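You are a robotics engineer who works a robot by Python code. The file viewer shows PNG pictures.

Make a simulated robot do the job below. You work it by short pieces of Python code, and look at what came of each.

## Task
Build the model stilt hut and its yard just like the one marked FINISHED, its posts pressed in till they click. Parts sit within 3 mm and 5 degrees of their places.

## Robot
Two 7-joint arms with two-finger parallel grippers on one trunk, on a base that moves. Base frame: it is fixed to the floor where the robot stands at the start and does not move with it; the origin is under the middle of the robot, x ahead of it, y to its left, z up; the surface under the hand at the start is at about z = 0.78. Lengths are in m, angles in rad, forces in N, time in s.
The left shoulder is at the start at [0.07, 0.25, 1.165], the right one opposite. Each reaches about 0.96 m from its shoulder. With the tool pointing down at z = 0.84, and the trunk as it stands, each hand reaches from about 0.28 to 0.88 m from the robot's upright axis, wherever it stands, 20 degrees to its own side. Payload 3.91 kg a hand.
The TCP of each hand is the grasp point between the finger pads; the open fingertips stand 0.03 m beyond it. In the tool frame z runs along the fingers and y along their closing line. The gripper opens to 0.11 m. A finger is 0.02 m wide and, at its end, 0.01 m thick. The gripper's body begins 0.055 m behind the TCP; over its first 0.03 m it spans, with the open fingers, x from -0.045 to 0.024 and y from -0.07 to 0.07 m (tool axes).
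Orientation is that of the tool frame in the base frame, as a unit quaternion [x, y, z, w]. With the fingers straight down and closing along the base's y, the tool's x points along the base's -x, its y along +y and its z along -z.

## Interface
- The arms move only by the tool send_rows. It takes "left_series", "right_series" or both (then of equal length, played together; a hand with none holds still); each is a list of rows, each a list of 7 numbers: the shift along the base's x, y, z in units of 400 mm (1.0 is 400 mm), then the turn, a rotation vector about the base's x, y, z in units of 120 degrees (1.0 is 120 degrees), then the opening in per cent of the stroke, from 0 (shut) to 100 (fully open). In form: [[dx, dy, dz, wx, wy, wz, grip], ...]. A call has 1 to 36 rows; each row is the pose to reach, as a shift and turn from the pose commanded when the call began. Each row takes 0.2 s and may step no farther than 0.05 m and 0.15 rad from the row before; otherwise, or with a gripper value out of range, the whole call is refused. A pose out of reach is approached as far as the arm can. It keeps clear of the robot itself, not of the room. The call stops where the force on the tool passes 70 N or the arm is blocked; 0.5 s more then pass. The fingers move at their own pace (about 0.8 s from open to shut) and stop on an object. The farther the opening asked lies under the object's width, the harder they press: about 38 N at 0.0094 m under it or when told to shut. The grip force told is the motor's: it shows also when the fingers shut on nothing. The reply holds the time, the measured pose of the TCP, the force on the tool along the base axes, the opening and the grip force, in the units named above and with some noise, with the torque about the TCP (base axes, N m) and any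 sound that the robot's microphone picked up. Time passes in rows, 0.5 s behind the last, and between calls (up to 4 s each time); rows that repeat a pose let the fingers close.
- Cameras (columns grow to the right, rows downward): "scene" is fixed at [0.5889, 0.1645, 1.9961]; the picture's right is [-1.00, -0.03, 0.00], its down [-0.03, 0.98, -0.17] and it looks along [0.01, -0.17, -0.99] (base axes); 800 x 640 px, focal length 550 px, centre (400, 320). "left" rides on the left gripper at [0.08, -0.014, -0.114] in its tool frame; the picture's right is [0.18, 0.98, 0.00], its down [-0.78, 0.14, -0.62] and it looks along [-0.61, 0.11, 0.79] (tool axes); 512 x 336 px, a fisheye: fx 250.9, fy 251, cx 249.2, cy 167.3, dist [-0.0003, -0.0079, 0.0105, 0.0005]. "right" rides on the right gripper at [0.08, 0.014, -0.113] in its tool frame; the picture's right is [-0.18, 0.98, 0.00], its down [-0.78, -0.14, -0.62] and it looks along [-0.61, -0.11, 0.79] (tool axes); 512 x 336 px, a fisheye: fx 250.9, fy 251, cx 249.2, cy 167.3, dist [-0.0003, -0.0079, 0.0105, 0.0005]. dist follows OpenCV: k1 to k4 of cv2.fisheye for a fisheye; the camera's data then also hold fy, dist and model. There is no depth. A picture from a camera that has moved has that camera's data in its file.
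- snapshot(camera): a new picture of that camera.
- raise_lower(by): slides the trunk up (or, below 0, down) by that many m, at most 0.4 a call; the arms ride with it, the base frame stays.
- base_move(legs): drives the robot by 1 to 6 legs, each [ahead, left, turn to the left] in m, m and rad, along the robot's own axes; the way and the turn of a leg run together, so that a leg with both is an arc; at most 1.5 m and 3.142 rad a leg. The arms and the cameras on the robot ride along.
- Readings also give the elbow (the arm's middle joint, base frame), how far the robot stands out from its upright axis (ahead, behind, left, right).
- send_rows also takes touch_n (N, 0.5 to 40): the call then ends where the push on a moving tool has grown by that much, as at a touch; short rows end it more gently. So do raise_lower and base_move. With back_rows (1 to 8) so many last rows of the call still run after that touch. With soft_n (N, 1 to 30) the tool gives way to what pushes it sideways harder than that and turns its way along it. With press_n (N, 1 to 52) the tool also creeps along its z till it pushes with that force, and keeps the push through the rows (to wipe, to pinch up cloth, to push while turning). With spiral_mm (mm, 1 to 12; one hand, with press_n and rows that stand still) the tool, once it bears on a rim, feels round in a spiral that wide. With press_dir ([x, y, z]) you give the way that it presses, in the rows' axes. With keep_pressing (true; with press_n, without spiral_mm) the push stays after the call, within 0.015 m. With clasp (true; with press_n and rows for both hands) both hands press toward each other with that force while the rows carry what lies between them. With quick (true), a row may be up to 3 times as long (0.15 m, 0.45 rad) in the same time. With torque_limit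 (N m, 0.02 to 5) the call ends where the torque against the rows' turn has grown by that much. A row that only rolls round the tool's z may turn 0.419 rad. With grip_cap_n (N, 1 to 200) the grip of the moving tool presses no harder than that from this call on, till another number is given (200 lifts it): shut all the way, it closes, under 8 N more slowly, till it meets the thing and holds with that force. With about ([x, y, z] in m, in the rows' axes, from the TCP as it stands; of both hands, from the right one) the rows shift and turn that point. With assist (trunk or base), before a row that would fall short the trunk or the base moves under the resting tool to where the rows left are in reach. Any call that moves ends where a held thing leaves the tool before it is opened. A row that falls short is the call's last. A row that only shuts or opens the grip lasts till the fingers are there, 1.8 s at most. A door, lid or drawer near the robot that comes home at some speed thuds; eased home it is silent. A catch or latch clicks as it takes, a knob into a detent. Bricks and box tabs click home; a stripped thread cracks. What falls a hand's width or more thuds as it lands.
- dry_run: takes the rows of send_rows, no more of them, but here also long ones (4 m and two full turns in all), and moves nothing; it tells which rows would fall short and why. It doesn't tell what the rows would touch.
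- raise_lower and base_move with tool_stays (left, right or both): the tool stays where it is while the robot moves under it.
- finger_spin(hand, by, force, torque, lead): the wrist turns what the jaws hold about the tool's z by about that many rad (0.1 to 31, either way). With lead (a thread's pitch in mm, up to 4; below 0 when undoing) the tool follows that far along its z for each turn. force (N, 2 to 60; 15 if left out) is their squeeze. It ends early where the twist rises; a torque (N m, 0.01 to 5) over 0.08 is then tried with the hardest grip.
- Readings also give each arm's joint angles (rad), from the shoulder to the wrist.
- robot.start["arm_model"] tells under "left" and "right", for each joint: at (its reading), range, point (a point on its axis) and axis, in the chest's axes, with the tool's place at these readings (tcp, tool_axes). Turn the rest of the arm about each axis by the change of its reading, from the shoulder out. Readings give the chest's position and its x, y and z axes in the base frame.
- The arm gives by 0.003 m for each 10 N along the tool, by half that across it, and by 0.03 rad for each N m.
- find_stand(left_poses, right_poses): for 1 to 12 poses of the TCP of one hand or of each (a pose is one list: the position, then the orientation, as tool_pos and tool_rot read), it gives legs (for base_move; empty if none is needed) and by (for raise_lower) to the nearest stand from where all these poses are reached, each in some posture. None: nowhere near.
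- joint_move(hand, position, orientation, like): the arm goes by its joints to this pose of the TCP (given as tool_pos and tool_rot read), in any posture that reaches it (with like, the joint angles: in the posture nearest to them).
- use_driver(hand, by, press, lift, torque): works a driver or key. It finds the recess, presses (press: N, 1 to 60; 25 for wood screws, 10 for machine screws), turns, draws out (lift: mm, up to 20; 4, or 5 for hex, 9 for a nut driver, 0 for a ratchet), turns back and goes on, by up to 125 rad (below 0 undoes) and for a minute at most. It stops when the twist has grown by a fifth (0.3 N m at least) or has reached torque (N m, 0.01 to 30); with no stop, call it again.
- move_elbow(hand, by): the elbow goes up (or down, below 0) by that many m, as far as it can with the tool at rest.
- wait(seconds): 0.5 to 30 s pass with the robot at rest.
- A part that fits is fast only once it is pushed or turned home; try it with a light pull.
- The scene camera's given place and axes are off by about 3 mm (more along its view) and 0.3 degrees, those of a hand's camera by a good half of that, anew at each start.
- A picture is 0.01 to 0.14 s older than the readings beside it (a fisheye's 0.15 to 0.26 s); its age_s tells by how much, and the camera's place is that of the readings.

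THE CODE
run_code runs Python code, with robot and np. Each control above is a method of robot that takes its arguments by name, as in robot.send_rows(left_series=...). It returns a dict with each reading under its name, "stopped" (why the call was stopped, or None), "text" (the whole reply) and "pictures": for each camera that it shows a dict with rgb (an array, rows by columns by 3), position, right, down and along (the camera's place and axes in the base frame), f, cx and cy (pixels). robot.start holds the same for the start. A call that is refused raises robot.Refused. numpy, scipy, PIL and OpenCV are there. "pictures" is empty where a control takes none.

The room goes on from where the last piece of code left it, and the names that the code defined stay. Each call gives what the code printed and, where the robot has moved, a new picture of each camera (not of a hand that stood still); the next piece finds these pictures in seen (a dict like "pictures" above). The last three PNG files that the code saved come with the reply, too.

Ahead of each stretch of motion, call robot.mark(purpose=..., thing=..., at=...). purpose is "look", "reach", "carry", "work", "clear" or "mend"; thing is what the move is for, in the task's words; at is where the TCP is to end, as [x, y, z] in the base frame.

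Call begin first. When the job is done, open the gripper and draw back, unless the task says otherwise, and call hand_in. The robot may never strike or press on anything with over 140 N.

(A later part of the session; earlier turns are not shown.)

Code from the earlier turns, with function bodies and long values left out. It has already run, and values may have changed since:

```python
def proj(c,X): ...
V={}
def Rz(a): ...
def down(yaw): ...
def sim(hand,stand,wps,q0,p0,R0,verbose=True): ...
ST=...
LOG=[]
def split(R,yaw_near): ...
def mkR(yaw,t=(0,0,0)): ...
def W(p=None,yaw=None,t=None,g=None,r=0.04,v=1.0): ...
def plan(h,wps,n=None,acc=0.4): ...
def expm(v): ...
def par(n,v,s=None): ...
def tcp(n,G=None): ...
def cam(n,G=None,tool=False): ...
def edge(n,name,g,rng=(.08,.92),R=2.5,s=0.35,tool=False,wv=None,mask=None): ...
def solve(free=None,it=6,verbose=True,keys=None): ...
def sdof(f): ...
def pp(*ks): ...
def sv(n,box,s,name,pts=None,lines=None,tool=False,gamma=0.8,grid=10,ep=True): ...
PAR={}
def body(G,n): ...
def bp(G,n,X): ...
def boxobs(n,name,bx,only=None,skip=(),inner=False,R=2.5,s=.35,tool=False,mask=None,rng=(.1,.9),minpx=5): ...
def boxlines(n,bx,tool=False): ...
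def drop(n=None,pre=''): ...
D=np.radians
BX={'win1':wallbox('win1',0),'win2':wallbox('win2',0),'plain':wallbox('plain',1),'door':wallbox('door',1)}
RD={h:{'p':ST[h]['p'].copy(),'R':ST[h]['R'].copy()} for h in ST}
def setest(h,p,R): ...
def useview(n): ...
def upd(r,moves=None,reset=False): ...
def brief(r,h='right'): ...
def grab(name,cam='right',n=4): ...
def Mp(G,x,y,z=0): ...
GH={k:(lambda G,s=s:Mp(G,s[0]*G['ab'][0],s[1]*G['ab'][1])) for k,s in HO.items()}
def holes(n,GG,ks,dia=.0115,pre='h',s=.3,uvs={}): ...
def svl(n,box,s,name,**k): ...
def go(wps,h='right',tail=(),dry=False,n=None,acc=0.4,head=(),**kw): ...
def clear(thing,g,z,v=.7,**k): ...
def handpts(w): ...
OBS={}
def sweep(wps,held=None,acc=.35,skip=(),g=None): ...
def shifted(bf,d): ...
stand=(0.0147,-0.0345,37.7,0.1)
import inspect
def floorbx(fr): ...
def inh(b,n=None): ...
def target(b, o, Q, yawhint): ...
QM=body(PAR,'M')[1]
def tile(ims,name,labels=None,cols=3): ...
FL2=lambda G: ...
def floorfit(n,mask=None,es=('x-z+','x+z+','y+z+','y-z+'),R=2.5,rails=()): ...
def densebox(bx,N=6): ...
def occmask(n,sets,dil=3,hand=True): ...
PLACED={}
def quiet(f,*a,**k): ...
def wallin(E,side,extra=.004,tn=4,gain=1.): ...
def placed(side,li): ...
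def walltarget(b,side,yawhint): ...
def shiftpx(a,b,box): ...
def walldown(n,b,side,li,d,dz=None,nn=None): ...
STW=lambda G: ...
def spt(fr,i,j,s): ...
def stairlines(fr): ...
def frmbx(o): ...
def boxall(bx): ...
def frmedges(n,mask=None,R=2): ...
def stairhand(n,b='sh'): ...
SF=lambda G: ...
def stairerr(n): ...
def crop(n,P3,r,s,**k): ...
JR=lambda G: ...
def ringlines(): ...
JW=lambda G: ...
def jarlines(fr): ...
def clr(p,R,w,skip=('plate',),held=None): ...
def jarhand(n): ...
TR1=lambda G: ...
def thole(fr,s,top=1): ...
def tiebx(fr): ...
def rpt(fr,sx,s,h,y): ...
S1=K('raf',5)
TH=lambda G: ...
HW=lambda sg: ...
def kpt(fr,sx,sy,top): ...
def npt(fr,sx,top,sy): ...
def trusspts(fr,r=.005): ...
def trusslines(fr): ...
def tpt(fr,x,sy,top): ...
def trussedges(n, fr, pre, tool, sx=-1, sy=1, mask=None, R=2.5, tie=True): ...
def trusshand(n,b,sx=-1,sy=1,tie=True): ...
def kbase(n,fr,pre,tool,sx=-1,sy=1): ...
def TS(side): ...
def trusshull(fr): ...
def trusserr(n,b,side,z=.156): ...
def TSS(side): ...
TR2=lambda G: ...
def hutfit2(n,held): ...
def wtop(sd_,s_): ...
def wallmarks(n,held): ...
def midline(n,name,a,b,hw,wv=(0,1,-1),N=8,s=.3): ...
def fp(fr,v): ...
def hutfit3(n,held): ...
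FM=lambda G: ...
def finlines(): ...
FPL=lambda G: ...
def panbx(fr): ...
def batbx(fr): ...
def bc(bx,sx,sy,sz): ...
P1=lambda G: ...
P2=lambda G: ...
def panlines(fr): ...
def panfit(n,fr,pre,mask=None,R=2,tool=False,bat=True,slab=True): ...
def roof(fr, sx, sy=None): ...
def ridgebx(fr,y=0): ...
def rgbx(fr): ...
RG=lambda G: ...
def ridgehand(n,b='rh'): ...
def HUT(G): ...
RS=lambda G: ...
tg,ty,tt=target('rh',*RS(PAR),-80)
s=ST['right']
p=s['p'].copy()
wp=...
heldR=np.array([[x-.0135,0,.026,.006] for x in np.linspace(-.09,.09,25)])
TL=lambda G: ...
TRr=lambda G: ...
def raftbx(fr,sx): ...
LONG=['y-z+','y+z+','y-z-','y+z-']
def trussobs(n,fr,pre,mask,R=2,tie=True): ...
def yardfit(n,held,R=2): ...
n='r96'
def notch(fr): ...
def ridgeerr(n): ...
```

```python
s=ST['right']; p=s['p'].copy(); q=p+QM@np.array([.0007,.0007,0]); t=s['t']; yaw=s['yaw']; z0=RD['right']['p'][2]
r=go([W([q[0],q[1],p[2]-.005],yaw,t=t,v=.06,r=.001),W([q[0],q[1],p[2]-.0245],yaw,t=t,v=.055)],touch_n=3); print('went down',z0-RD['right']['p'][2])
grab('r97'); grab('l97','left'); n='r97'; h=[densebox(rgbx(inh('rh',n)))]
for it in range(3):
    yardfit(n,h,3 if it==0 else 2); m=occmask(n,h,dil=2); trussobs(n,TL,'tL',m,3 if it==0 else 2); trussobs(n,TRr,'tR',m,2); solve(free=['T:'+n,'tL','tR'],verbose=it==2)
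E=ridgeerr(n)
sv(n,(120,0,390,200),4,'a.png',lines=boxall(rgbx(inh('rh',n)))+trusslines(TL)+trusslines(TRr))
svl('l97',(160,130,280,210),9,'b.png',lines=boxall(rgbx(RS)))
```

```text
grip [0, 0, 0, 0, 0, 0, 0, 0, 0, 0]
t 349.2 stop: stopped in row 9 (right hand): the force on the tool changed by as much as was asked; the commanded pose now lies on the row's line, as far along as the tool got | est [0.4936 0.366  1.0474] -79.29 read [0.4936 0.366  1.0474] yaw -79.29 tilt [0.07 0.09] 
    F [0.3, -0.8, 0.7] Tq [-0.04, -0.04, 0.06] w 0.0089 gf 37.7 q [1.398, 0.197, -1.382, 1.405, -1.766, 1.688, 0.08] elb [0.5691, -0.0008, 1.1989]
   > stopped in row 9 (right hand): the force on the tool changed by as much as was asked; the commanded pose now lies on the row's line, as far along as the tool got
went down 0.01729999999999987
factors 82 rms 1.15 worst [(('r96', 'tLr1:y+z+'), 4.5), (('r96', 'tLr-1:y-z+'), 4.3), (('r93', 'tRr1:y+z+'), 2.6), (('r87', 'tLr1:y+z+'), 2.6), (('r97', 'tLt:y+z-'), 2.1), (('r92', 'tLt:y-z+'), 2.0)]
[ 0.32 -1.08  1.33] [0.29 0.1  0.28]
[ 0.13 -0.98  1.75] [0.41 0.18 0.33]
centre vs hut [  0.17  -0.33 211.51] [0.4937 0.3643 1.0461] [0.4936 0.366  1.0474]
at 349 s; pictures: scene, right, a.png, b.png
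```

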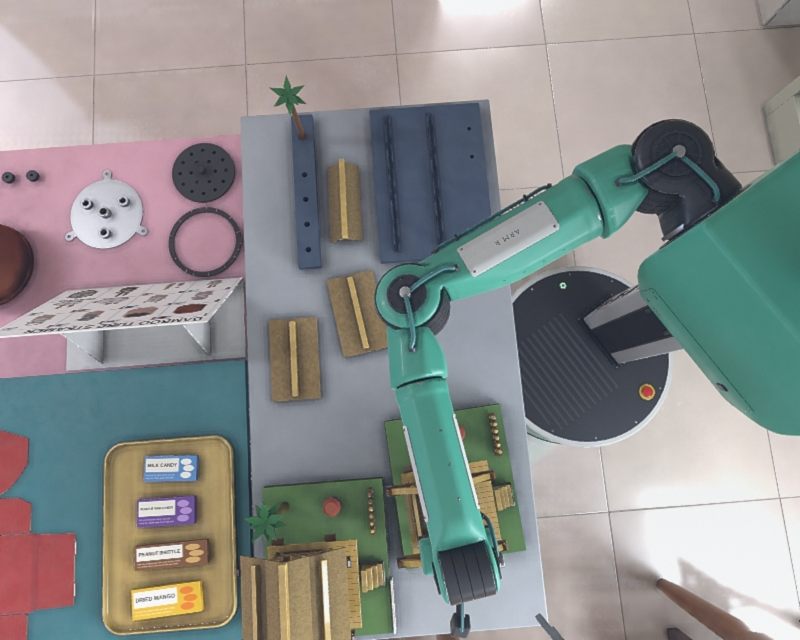

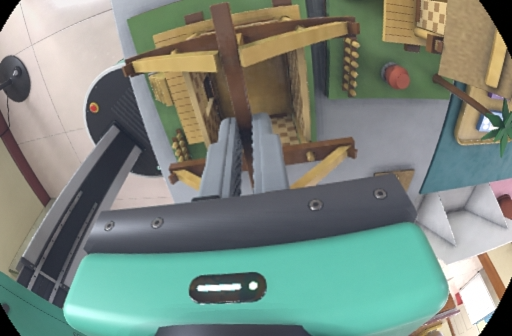

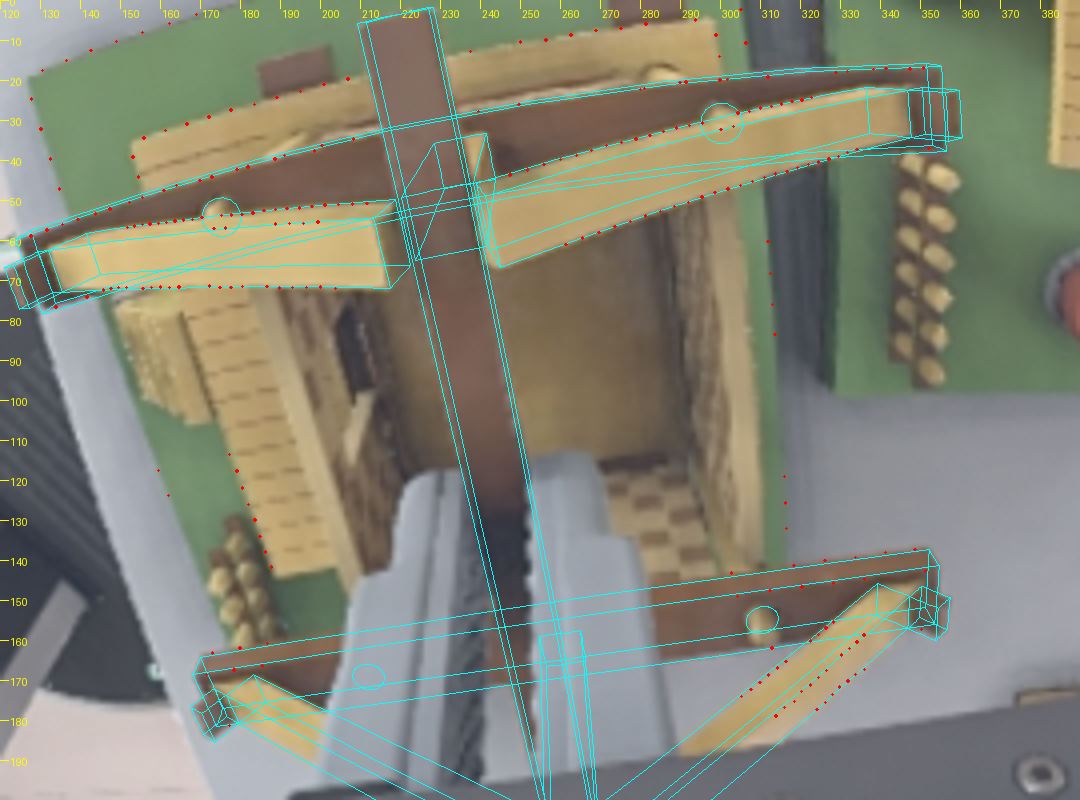

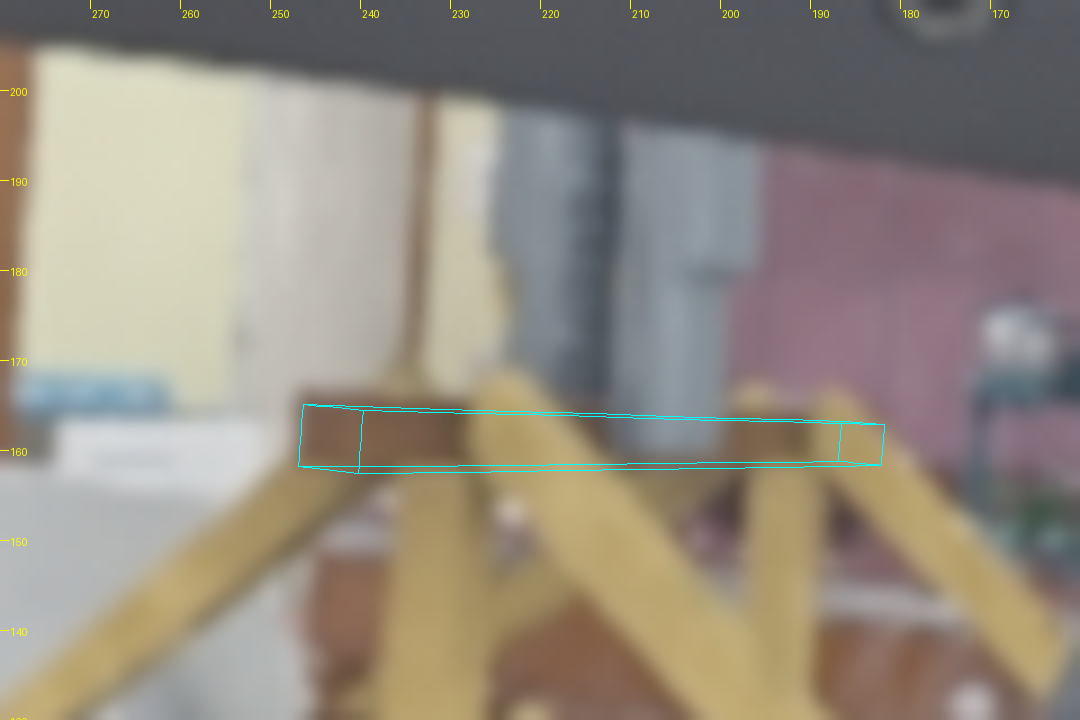

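```python
OBS['trussL']=trusspts(TL); OBS['trussR']=trusspts(TRr); OBS['ridge']=np.array([[*(RS(PAR)[0]+RS(PAR)[1]@np.array([x,0,.005])),.005] for x in np.linspace(-.09,.09,25)])
def HUT2(G): # hut frame through the two placed trusses
    o=(G['tL'][:3]+G['tR'][:3])/2; return np.r_[o[:2],o[2]-.14],body(G,'M')[1]
def pantool(sx,off=.015):
    o,Q=roof(HUT2,sx)(PAR); R=np.c_[Q[:,0],-Q[:,1],-Q[:,2]]; return o+Q@np.array([off,0,PAR['pnd'][2]+.031]),R
for sx in(1,-1):
    p_,R_=pantool(sx); y_,t_=split(R_,-80); print(p_,y_,t_,clr(p_,R_,.024,skip=('plate','trussL','trussR')))
    pk=bp(PAR,'pan2' if sx>0 else 'pan1',[.015,0,.038]); yp=np.degrees(PAR['pan2' if sx>0 else 'pan1'][5])-180
    res=sim('right',stand,[('up',np.array([.55,.25,1.09]),down(-82)),('pk',pk,down(yp)),('lift',pk+[0,0,.2],down(yp)),('hov',p_-R_[:,2]*.05,R_),('pl',p_,R_)],np.array(LOG[-1]['right_joint angles']),ST['right']['p'],ST['right']['R'])
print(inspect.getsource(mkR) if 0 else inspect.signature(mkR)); print(np.abs(mkR(y_,t_)-R_).max())
Fo=OBS['finished']; print(len(Fo),Fo.min(0),Fo.max(0))
```

```text
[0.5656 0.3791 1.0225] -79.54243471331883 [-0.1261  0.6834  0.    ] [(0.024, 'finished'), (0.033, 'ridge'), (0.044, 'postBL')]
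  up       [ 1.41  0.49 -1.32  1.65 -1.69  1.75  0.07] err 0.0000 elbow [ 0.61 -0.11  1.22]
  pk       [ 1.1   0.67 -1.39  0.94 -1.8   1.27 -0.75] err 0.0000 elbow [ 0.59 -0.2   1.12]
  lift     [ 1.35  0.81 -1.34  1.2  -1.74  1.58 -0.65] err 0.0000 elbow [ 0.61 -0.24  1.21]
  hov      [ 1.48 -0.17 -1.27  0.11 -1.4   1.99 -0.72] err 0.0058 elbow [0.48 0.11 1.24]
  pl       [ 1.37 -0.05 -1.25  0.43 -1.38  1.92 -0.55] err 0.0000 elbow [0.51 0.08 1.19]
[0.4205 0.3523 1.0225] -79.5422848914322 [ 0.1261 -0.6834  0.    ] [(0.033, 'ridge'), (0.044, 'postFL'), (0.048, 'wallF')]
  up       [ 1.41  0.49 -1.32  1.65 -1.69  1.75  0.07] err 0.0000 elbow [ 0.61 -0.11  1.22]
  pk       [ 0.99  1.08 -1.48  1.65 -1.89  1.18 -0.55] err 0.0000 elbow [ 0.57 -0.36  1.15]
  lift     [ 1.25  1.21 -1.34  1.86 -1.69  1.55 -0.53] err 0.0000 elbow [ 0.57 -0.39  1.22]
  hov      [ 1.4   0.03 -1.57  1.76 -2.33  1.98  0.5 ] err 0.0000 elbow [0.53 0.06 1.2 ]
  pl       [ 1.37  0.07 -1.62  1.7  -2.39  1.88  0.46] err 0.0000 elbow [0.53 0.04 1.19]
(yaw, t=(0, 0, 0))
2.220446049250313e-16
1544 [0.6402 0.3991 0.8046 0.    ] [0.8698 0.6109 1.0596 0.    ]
at 349 s; pictures: none, as the robot has not moved
```

```python
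import inspect
grab('s38','scene'); grab('r98','right'); grab('l98','left')
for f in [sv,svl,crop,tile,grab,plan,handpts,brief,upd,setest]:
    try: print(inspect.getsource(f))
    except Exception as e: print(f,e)
from PIL import Image
Image.fromarray(V['s38']['rgb']).resize((1600,1280),Image.LANCZOS).save('a.png')
Image.fromarray(V['r98']['rgb']).resize((1280,840),Image.LANCZOS).save('b.png')
Image.fromarray(V['l98']['rgb'][::-1,::-1]).resize((1280,840),Image.LANCZOS).save('c.png')
```

```text
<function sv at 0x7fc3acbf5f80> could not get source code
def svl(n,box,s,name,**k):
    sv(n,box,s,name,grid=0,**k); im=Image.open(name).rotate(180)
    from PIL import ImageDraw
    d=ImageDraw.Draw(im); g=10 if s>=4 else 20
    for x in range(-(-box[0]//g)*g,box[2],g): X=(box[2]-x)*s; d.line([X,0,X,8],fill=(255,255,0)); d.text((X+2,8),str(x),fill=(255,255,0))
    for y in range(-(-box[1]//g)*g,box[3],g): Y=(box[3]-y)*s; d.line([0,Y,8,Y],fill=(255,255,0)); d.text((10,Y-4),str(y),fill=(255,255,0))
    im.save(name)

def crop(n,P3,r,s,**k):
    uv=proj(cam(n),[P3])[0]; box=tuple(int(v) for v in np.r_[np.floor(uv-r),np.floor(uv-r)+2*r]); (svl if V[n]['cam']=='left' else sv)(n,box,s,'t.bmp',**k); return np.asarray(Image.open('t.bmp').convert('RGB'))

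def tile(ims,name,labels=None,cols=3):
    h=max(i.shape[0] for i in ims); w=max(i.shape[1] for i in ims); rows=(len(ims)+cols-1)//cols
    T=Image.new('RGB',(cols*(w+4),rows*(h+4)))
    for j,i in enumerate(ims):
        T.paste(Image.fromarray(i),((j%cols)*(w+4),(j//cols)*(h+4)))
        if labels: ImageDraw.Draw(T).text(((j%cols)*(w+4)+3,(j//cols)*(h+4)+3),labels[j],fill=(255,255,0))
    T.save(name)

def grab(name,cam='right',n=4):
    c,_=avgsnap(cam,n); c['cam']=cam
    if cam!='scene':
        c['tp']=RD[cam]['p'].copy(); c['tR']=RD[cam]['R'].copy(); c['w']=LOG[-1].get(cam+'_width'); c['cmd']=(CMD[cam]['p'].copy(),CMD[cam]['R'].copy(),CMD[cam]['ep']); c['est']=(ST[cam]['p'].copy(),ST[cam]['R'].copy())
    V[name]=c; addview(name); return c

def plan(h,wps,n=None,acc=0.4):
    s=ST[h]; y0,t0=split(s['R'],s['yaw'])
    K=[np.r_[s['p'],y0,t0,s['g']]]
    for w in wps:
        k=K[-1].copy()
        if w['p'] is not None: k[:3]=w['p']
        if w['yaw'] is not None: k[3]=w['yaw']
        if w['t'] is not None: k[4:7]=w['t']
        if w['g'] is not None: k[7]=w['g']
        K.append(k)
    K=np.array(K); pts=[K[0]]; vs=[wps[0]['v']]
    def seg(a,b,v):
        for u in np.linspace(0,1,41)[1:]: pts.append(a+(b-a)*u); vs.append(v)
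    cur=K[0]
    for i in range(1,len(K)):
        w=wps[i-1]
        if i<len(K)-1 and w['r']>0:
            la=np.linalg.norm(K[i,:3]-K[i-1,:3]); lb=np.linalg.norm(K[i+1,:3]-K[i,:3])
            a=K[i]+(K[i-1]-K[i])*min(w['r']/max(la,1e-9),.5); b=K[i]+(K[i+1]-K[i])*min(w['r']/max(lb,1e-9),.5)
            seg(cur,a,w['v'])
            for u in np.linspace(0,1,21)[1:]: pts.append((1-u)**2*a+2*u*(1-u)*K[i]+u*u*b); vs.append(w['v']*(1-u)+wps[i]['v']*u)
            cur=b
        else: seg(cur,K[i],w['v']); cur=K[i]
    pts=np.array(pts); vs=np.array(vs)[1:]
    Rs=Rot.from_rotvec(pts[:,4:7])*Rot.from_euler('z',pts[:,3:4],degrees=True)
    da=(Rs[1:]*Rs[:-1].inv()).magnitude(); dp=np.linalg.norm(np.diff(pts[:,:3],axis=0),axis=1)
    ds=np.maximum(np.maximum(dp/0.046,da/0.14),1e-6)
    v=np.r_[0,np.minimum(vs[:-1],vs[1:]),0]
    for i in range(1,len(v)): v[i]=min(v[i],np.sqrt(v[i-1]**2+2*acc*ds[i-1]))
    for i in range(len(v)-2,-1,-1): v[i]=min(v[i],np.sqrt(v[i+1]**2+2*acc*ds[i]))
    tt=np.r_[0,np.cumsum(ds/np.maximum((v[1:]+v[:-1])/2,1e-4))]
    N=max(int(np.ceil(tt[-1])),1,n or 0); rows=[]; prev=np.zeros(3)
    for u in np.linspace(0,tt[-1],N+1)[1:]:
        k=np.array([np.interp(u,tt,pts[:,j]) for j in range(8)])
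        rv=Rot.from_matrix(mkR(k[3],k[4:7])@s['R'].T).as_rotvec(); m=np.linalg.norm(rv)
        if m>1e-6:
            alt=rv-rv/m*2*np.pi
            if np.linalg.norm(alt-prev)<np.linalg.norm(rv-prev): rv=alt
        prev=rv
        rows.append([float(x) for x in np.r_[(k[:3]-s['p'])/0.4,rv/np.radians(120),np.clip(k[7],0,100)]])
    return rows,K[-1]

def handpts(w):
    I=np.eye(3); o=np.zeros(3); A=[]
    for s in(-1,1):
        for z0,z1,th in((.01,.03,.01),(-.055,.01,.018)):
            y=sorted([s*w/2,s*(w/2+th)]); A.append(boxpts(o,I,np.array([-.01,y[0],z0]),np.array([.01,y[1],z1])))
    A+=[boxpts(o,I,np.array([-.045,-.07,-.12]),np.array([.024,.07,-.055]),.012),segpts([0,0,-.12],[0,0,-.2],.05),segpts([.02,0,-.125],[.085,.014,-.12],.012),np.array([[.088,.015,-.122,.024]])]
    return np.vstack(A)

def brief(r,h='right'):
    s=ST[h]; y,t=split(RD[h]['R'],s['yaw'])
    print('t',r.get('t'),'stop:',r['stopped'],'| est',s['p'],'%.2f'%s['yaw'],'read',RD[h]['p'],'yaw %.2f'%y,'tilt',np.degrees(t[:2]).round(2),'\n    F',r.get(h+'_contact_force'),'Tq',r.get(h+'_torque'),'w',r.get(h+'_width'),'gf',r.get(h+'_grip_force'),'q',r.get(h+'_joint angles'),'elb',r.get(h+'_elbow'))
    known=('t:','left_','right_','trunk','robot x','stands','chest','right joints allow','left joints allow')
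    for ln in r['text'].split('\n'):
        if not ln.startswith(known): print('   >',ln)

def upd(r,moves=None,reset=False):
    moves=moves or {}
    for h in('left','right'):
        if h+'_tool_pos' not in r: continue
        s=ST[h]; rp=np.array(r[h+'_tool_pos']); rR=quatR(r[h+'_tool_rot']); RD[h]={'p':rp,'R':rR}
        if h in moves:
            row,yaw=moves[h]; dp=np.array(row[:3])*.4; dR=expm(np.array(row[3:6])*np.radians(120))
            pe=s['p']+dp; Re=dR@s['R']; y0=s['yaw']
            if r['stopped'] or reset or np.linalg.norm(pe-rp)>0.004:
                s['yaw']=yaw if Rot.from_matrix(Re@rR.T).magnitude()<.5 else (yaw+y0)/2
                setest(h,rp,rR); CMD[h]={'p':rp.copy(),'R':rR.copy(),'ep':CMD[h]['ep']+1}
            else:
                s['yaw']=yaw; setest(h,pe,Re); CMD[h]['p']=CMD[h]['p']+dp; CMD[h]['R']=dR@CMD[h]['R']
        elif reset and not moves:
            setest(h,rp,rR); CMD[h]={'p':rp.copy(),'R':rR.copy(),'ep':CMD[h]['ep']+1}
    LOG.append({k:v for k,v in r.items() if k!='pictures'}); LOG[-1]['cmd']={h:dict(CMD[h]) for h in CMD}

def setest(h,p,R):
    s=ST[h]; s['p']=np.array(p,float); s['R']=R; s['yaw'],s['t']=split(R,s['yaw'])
at 349 s; pictures: a.png, b.png, c.png
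```

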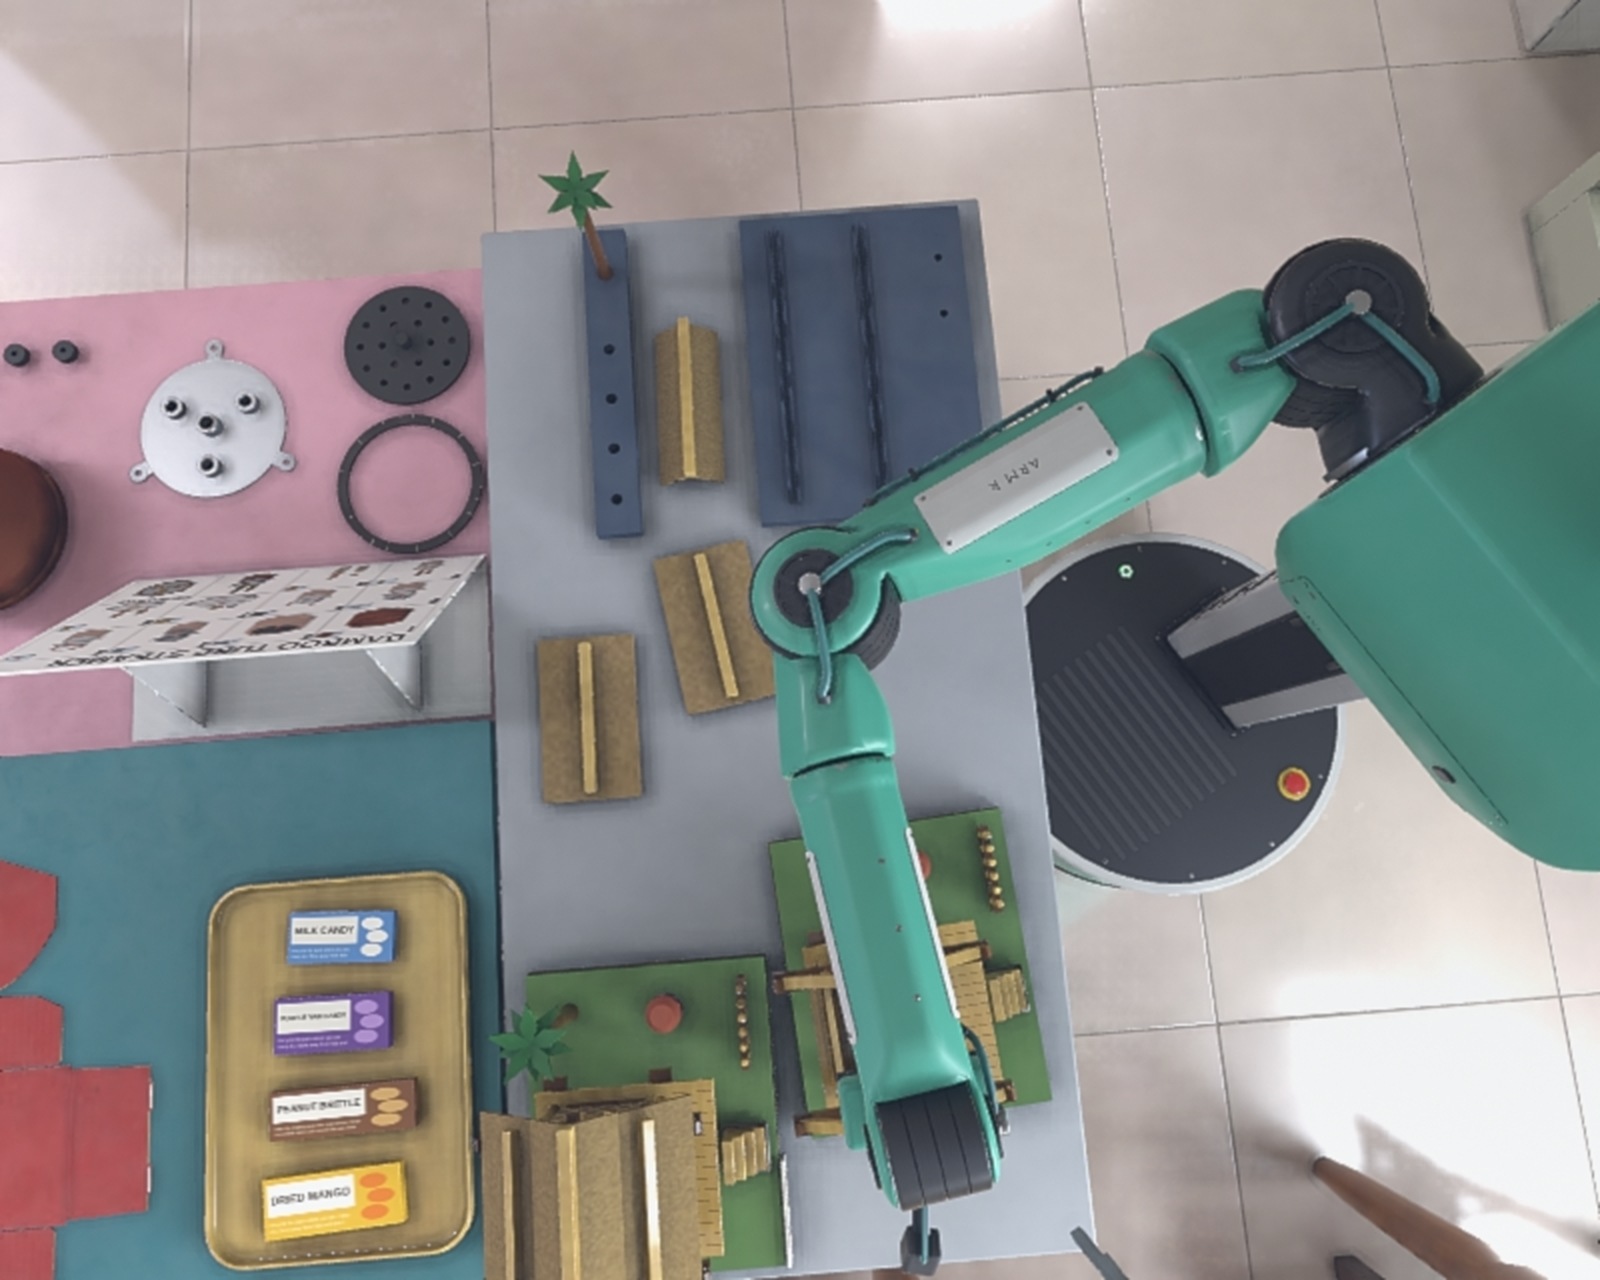

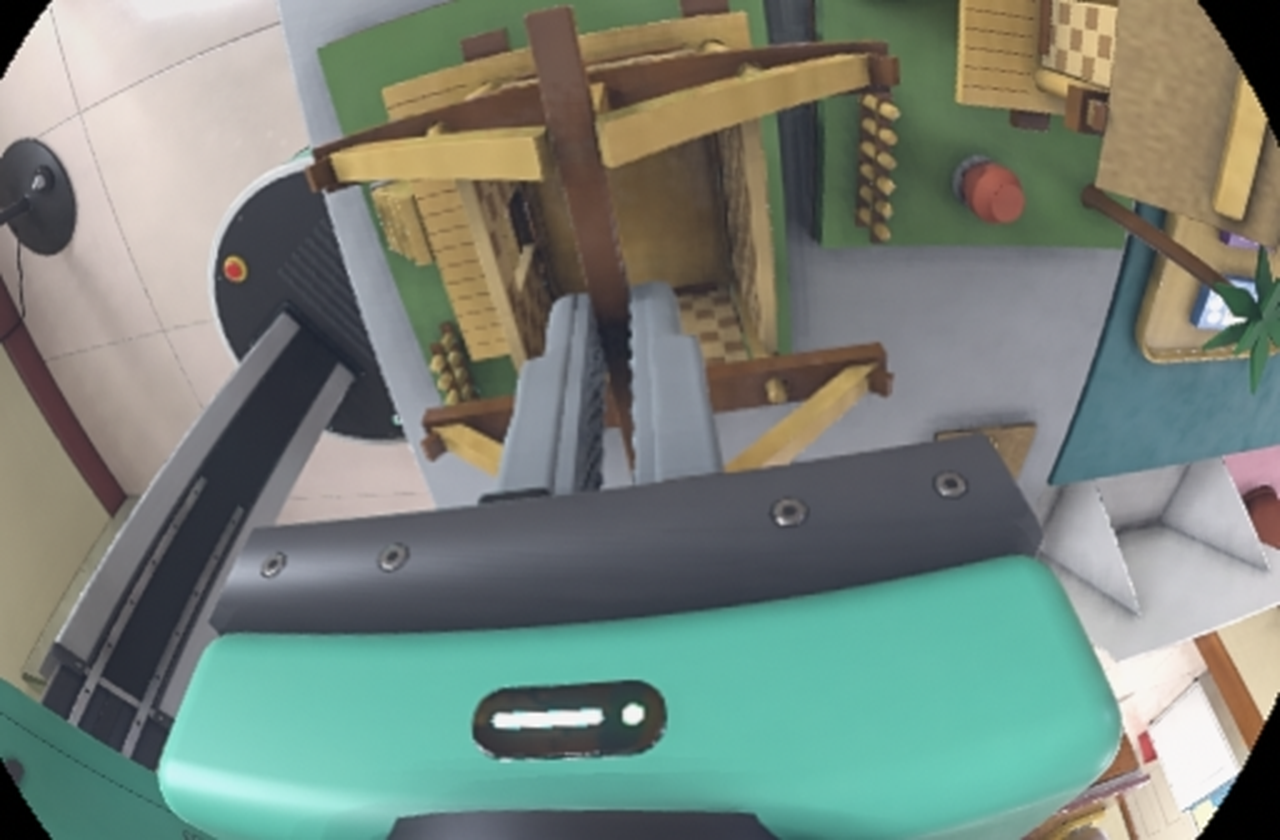

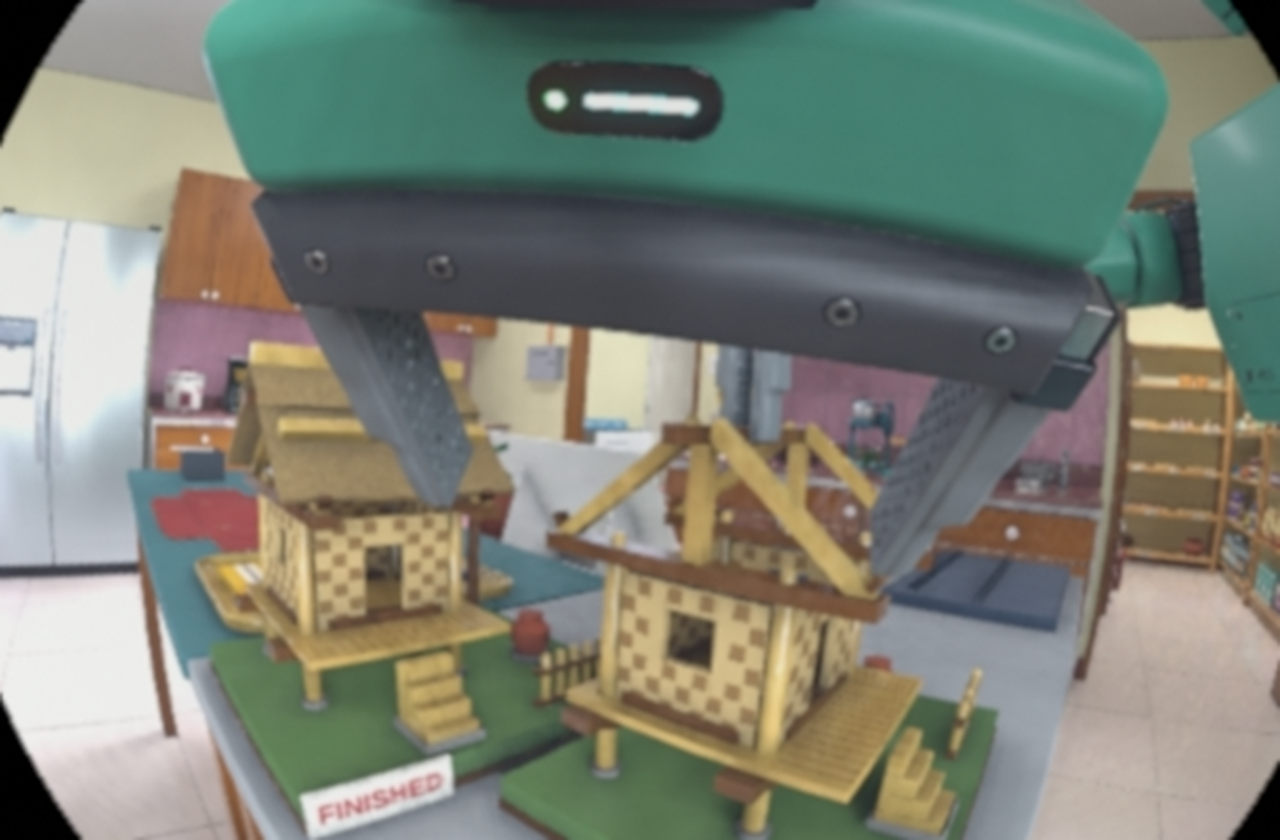

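```python
print({k:PAR[k] for k in PAR if k.startswith(('pan','pnd','raf','P1','P2','hut','HUT'))})
print(P1(PAR),P2(PAR))
sv('s38',(255,255,405,415),8,'a.png',lines=panlines(P1)+panlines(P2))
for sx in(1,-1):
    p,R=pantool(sx); print(sx,p,split(R,-80))
print(LOG[-1].get('right_joint angles'))
```

```text
{'raf': array([0.695 , 0.0889, 0.0097, 0.0094, 0.005 , 0.1172]), 'pan1': array([ 0.6867, -0.051 ,  0.7808,  0.    , -0.0003,  1.8285]), 'pan2': array([ 0.8223,  0.0549,  0.7809, -0.0001, -0.0005,  1.676 ]), 'pnd': array([ 0.0908,  0.0528,  0.007 ,  0.083 ,  0.0047,  0.0103, -0.0016])}
(array([ 0.6867, -0.051 ,  0.7808]), array([[-0.2548, -0.967 ,  0.0001],
       [ 0.967 , -0.2548, -0.0002],
       [ 0.0003,  0.    ,  1.    ]])) (array([0.8223, 0.0549, 0.7809]), array([[-0.105 , -0.9945, -0.0001],
       [ 0.9945, -0.105 , -0.0005],
       [ 0.0005, -0.0001,  1.    ]]))
1 [0.5656 0.3791 1.0225] (np.float64(-79.54243471331883), array([-0.1261,  0.6834,  0.    ]))
-1 [0.4205 0.3523 1.0225] (np.float64(-79.5422848914322), array([ 0.1261, -0.6834,  0.    ]))
[1.398, 0.197, -1.382, 1.405, -1.766, 1.688, 0.08]
at 349 s; pictures: a.png
```

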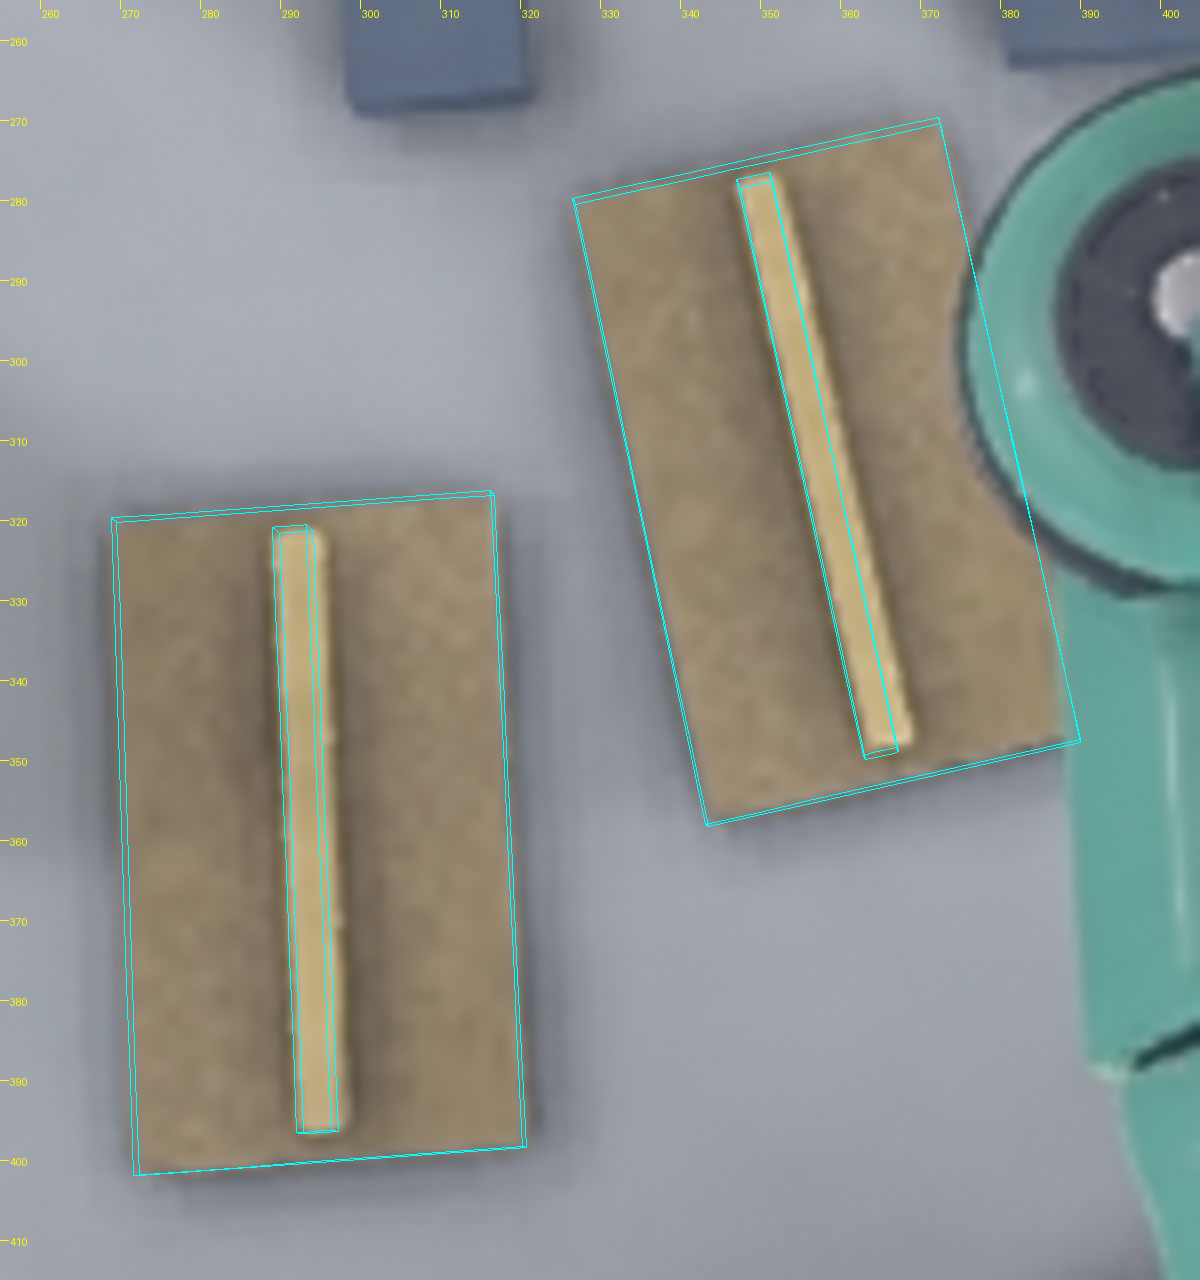

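```python
am=robot.start['arm_model']['right']; 
try: print([ (j['range']) for j in am['joints']])
except Exception as e: print(am)
def ptool(o,Q,off=0.,lean=0.,gap=.001):
    # tool pose on batten of panel (o,Q); Q[:,0] toward camera end; lean>0: wrist away from camera end
    R=np.c_[Q[:,0],-Q[:,1],-Q[:,2]]; R=expm(Q[:,1]*-D(lean))@R
    tip=o+Q@np.array([off,0,PAR['pnd'][2]+gap+.01*abs(np.sin(D(lean)))]); return tip-.03*R[:,2],R
q0=np.array(LOG[-1].get('right_joint angles')); p0,R0=tcp('r97')
for lean in(0,10,15):
    print('lean',lean)
    for sx,P in((1,P2),(-1,P1)):
        o,Q=P(PAR); pp_,Rp=ptool(o,Q,.008,lean); o,Q=roof(HUT2,sx)(PAR); pt,Rt=ptool(o,Q,.008,lean)
        print('  z-axis',Rp[:,2].round(2),Rt[:,2].round(2))
        sim('right',stand,[('up',p0+[0,0,.05],R0),('hov',pp_+[0,0,.06],Rp),('pick',pp_,Rp),('lift',pp_+[0,0,.2],Rp),('hov',pt+[0,0,.04]+Q[:,2]*.01,Rt),('place',pt,Rt),('back',pt-Rt[:,2]*.03,Rt)],q0,p0,R0)
```

```text
{'at': [1.30586, 0.79657, -0.97005, 2.16857, -1.49784, 2.01062, -1.81008], 'range': [[-1.15192, 2.96706], [-0.40143, 2.56563], [-2.56563, 2.56563], [0.03491, 2.51327], [-2.86234, 2.86234], [-2.00713, 2.00713], [-3.00197, 3.00197]], 'point': [[0.0654, -0.1744, 0.0006], [0.0654, -0.25, 0.0006], [0.1465, -0.3358, -0.0211], [0.3499, -0.5244, -0.0637], [0.3942, -0.4257, -0.0117], [0.4474, -0.2045, 0.0958], [0.4477, -0.2045, 0.0408]], 'axis': [[0.0, -1.0, 0.0], [-0.2581, 0.0, -0.9661], [0.6755, -0.715, -0.1804], [-0.1776, -0.3952, 0.9013], [0.2115, 0.8791, 0.4272], [-0.9715, 0.237, -0.0067], [0.0069, -0.0002, -1.0]], 'slides': [False, False, False, False, False, False, False], 'tcp': [0.4487, -0.2045, -0.0942], 'tool_axes': [[-1.0, -0.0001, -0.0069], [0.0, 1.0, -0.0002], [0.0069, -0.0002, -1.0]]}
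lean 0
  z-axis [ 0.  0. -1.] [-0.63 -0.12 -0.77]
  up       [ 1.45  0.19 -1.35  1.37 -1.72  1.74  0.06] err 0.0000 elbow [0.56 0.01 1.23]
  hov      [ 1.17  0.75 -1.39  1.07 -1.78  1.36 -0.7 ] err 0.0000 elbow [ 0.6  -0.22  1.15]
  pick     [ 1.1   0.69 -1.4   0.95 -1.79  1.26 -0.75] err 0.0000 elbow [ 0.59 -0.21  1.13]
  lift     [ 1.35  0.82 -1.34  1.21 -1.73  1.58 -0.65] err 0.0000 elbow [ 0.61 -0.24  1.21]
  hov      [ 1.42 -0.01 -1.25  0.49 -1.33  1.97 -0.49] err 0.0000 elbow [0.52 0.07 1.21]
  place    [ 1.36 -0.01 -1.27  0.49 -1.35  1.92 -0.52] err 0.0000 elbow [0.52 0.07 1.19]
  back     [ 1.43 -0.1  -1.28  0.27 -1.36  1.97 -0.64] err 0.0000 elbow [0.5  0.09 1.22]
  z-axis [-0.  0. -1.] [ 0.63  0.12 -0.77]
  up       [ 1.45  0.19 -1.35  1.37 -1.72  1.74  0.06] err 0.0000 elbow [0.56 0.01 1.23]
  hov      [ 1.06  1.15 -1.45  1.74 -1.84  1.28 -0.55] err 0.0000 elbow [ 0.56 -0.38  1.18]
  pick     [ 0.99  1.09 -1.48  1.65 -1.88  1.17 -0.56] err 0.0000 elbow [ 0.57 -0.36  1.16]
  lift     [ 1.25  1.22 -1.34  1.86 -1.69  1.54 -0.54] err 0.0000 elbow [ 0.56 -0.39  1.22]
  hov      [ 1.42  0.07 -1.55  1.76 -2.33  1.96  0.45] err 0.0000 elbow [0.54 0.04 1.21]
  place    [ 1.36  0.08 -1.62  1.73 -2.39  1.89  0.46] err 0.0000 elbow [0.54 0.04 1.18]
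  back     [ 1.38  0.06 -1.59  1.76 -2.36  1.95  0.49] err 0.0000 elbow [0.53 0.05 1.19]
lean 10
  z-axis [-0.02  0.17 -0.98] [-0.65  0.06 -0.76]
  up       [ 1.45  0.19 -1.35  1.37 -1.72  1.74  0.06] err 0.0000 elbow [0.56 0.01 1.23]
  hov      [ 1.11  0.82 -1.3   1.12 -1.69  1.25 -0.77] err 0.0000 elbow [ 0.6  -0.26  1.14]
  pick     [ 1.04  0.76 -1.31  1.01 -1.7   1.16 -0.83] err 0.0000 elbow [ 0.59 -0.24  1.12]
  lift     [ 1.28  0.9  -1.25  1.26 -1.66  1.47 -0.69] err 0.0000 elbow [ 0.61 -0.27  1.2 ]
  hov      [ 1.36  0.14 -1.2   0.75 -1.26  1.81 -0.36] err 0.0000 elbow [0.55 0.02 1.19]
  place    [ 1.3   0.14 -1.22  0.75 -1.28  1.76 -0.4 ] err 0.0000 elbow [0.55 0.02 1.17]
  back     [ 1.35  0.12 -1.21  0.67 -1.27  1.8  -0.43] err 0.0000 elbow [0.55 0.02 1.19]
  z-axis [-0.04  0.17 -0.98] [ 0.59  0.29 -0.76]
  up       [ 1.45  0.19 -1.35  1.37 -1.72  1.74  0.06] err 0.0000 elbow [0.56 0.01 1.23]
  hov      [ 0.99  1.21 -1.38  1.74 -1.72  1.12 -0.66] err 0.0000 elbow [ 0.55 -0.4   1.18]
  pick     [ 0.92  1.15 -1.41  1.65 -1.76  1.02 -0.69] err 0.0000 elbow [ 0.55 -0.39  1.16]
  lift     [ 1.18  1.3  -1.26  1.86 -1.59  1.39 -0.63] err 0.0000 elbow [ 0.55 -0.42  1.22]
  hov      [ 1.36  0.16 -1.51  1.88 -2.45  1.86  0.42] err 0.0000 elbow [0.55 0.01 1.19]
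  place    [ 1.31  0.17 -1.58  1.85 -2.52  1.79  0.43] err 0.0000 elbow [0.55 0.01 1.16]
  back     [ 1.33  0.15 -1.55  1.9  -2.49  1.86  0.45] err 0.0000 elbow [0.55 0.01 1.17]
lean 15
  z-axis [-0.03  0.26 -0.97] [-0.66  0.14 -0.74]
  up       [ 1.45  0.19 -1.35  1.37 -1.72  1.74  0.06] err 0.0000 elbow [0.56 0.01 1.23]
  hov      [ 1.07  0.85 -1.25  1.14 -1.64  1.19 -0.82] err 0.0000 elbow [ 0.59 -0.27  1.14]
  pick     [ 1.    0.79 -1.26  1.02 -1.64  1.11 -0.88] err 0.0000 elbow [ 0.58 -0.25  1.11]
  lift     [ 1.25  0.93 -1.21  1.28 -1.61  1.41 -0.72] err 0.0000 elbow [ 0.6  -0.29  1.19]
  hov      [ 1.34  0.2  -1.18  0.85 -1.23  1.72 -0.32] err 0.0000 elbow [ 0.56 -0.    1.18]
  place    [ 1.27  0.2  -1.2   0.85 -1.26  1.67 -0.36] err 0.0000 elbow [ 0.56 -0.01  1.16]
  back     [ 1.31  0.2  -1.19  0.79 -1.25  1.72 -0.39] err 0.0000 elbow [ 0.56 -0.    1.17]
  z-axis [-0.07  0.25 -0.97] [ 0.56  0.37 -0.74]
  up       [ 1.45  0.19 -1.35  1.37 -1.72  1.74  0.06] err 0.0000 elbow [0.56 0.01 1.23]
  hov      [ 0.95  1.24 -1.34  1.73 -1.64  1.05 -0.74] err 0.0000 elbow [ 0.54 -0.41  1.19]
  pick     [ 0.88  1.18 -1.38  1.64 -1.67  0.95 -0.77] err 0.0000 elbow [ 0.55 -0.4   1.16]
  lift     [ 1.13  1.33 -1.23  1.86 -1.53  1.32 -0.68] err 0.0000 elbow [ 0.54 -0.43  1.22]
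  hov      [ 1.33  0.2  -1.49  1.93 -2.52  1.81  0.39] err 0.0000 elbow [ 0.56 -0.    1.17]
  place    [ 1.27  0.21 -1.55  1.9  -2.59  1.73  0.41] err 0.0000 elbow [ 0.56 -0.01  1.15]
  back     [ 1.29  0.2  -1.53  1.96 -2.56  1.8   0.43] err 0.0000 elbow [ 0.56 -0.01  1.16]
at 349 s; pictures: none, as the robot has not moved
```

```python
useview('r97')
r=clear('ridge pole',26,1.078)
PAR['pnd'][6]=0.
LEAN=7
o,Q=P2(PAR); pk,Rk=ptool(o,Q,.015,LEAN); yk,tk=split(Rk,-80); print(pk,yk,tk)
wps=[W([.60,.27,1.085],yaw=-81,g=27,r=.06),W(pk+[-.01,.01,.10],yaw=yk,t=tk,r=.06),W(pk+[0,0,.022],v=.7)]
sweep(wps); go(wps,dry=True)
```

```text
grip [26, 26, 26, 26]
t 350.6 stop: None | est [0.4937 0.3643 1.078 ] -79.33 read [0.494  0.3654 1.0791] yaw -79.29 tilt [0.07 0.09] 
    F [1.3, -0.4, -0.1] Tq [-0.03, -0.01, 0.02] w 0.0289 gf 0.1 q [1.44, 0.195, -1.358, 1.405, -1.731, 1.728, 0.086] elb [0.5722, 0.0039, 1.2162]
[0.8211 0.0661 0.8199] -83.97248224508158 [0.122  0.0127 0.    ]
16 rows; nearest: [((0.025, 1), ('hand', 'ridge')), ((0.03, 2), ('hand', 'trussR')), ((0.045, 0), ('hand', 'trussL')), ((0.045, 15), ('hand', 'board'))]
15 rows: every row is in reach
at 351 s; pictures: scene, right
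```

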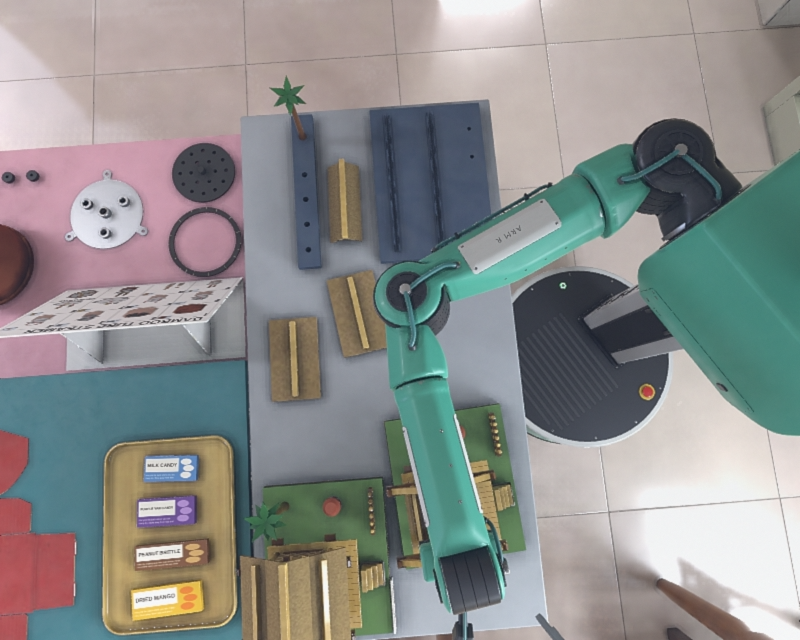

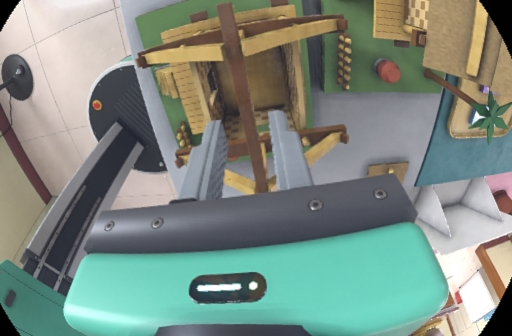

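```python
grab('r99','right'); grab('l99','left')
robot.mark(purpose='reach',thing='roof panel',at=[float(x) for x in pk])
r=go(wps)
grab('r100','right')
sv('r100',(60,0,440,230),3.5,'a.png',lines=panlines(P2))
```

```text
grip [26, 26, 27, 27, 27, 27, 27, 27, 27, 27, 27, 27, 27, 27, 27]
t 354.0 stop: None | est [0.8211 0.0661 0.8419] -83.97 read [0.8208 0.0657 0.8438] yaw -83.67 tilt [6.76 1.02] 
    F [-0.1, -0.4, -0.2] Tq [0.01, 0.01, -0.01] w 0.0299 gf 0.2 q [1.087, 0.777, -1.321, 1.082, -1.742, 1.239, -0.754] elb [0.6002, -0.242, 1.1313]
at 354 s; pictures: scene, right, a.png
```

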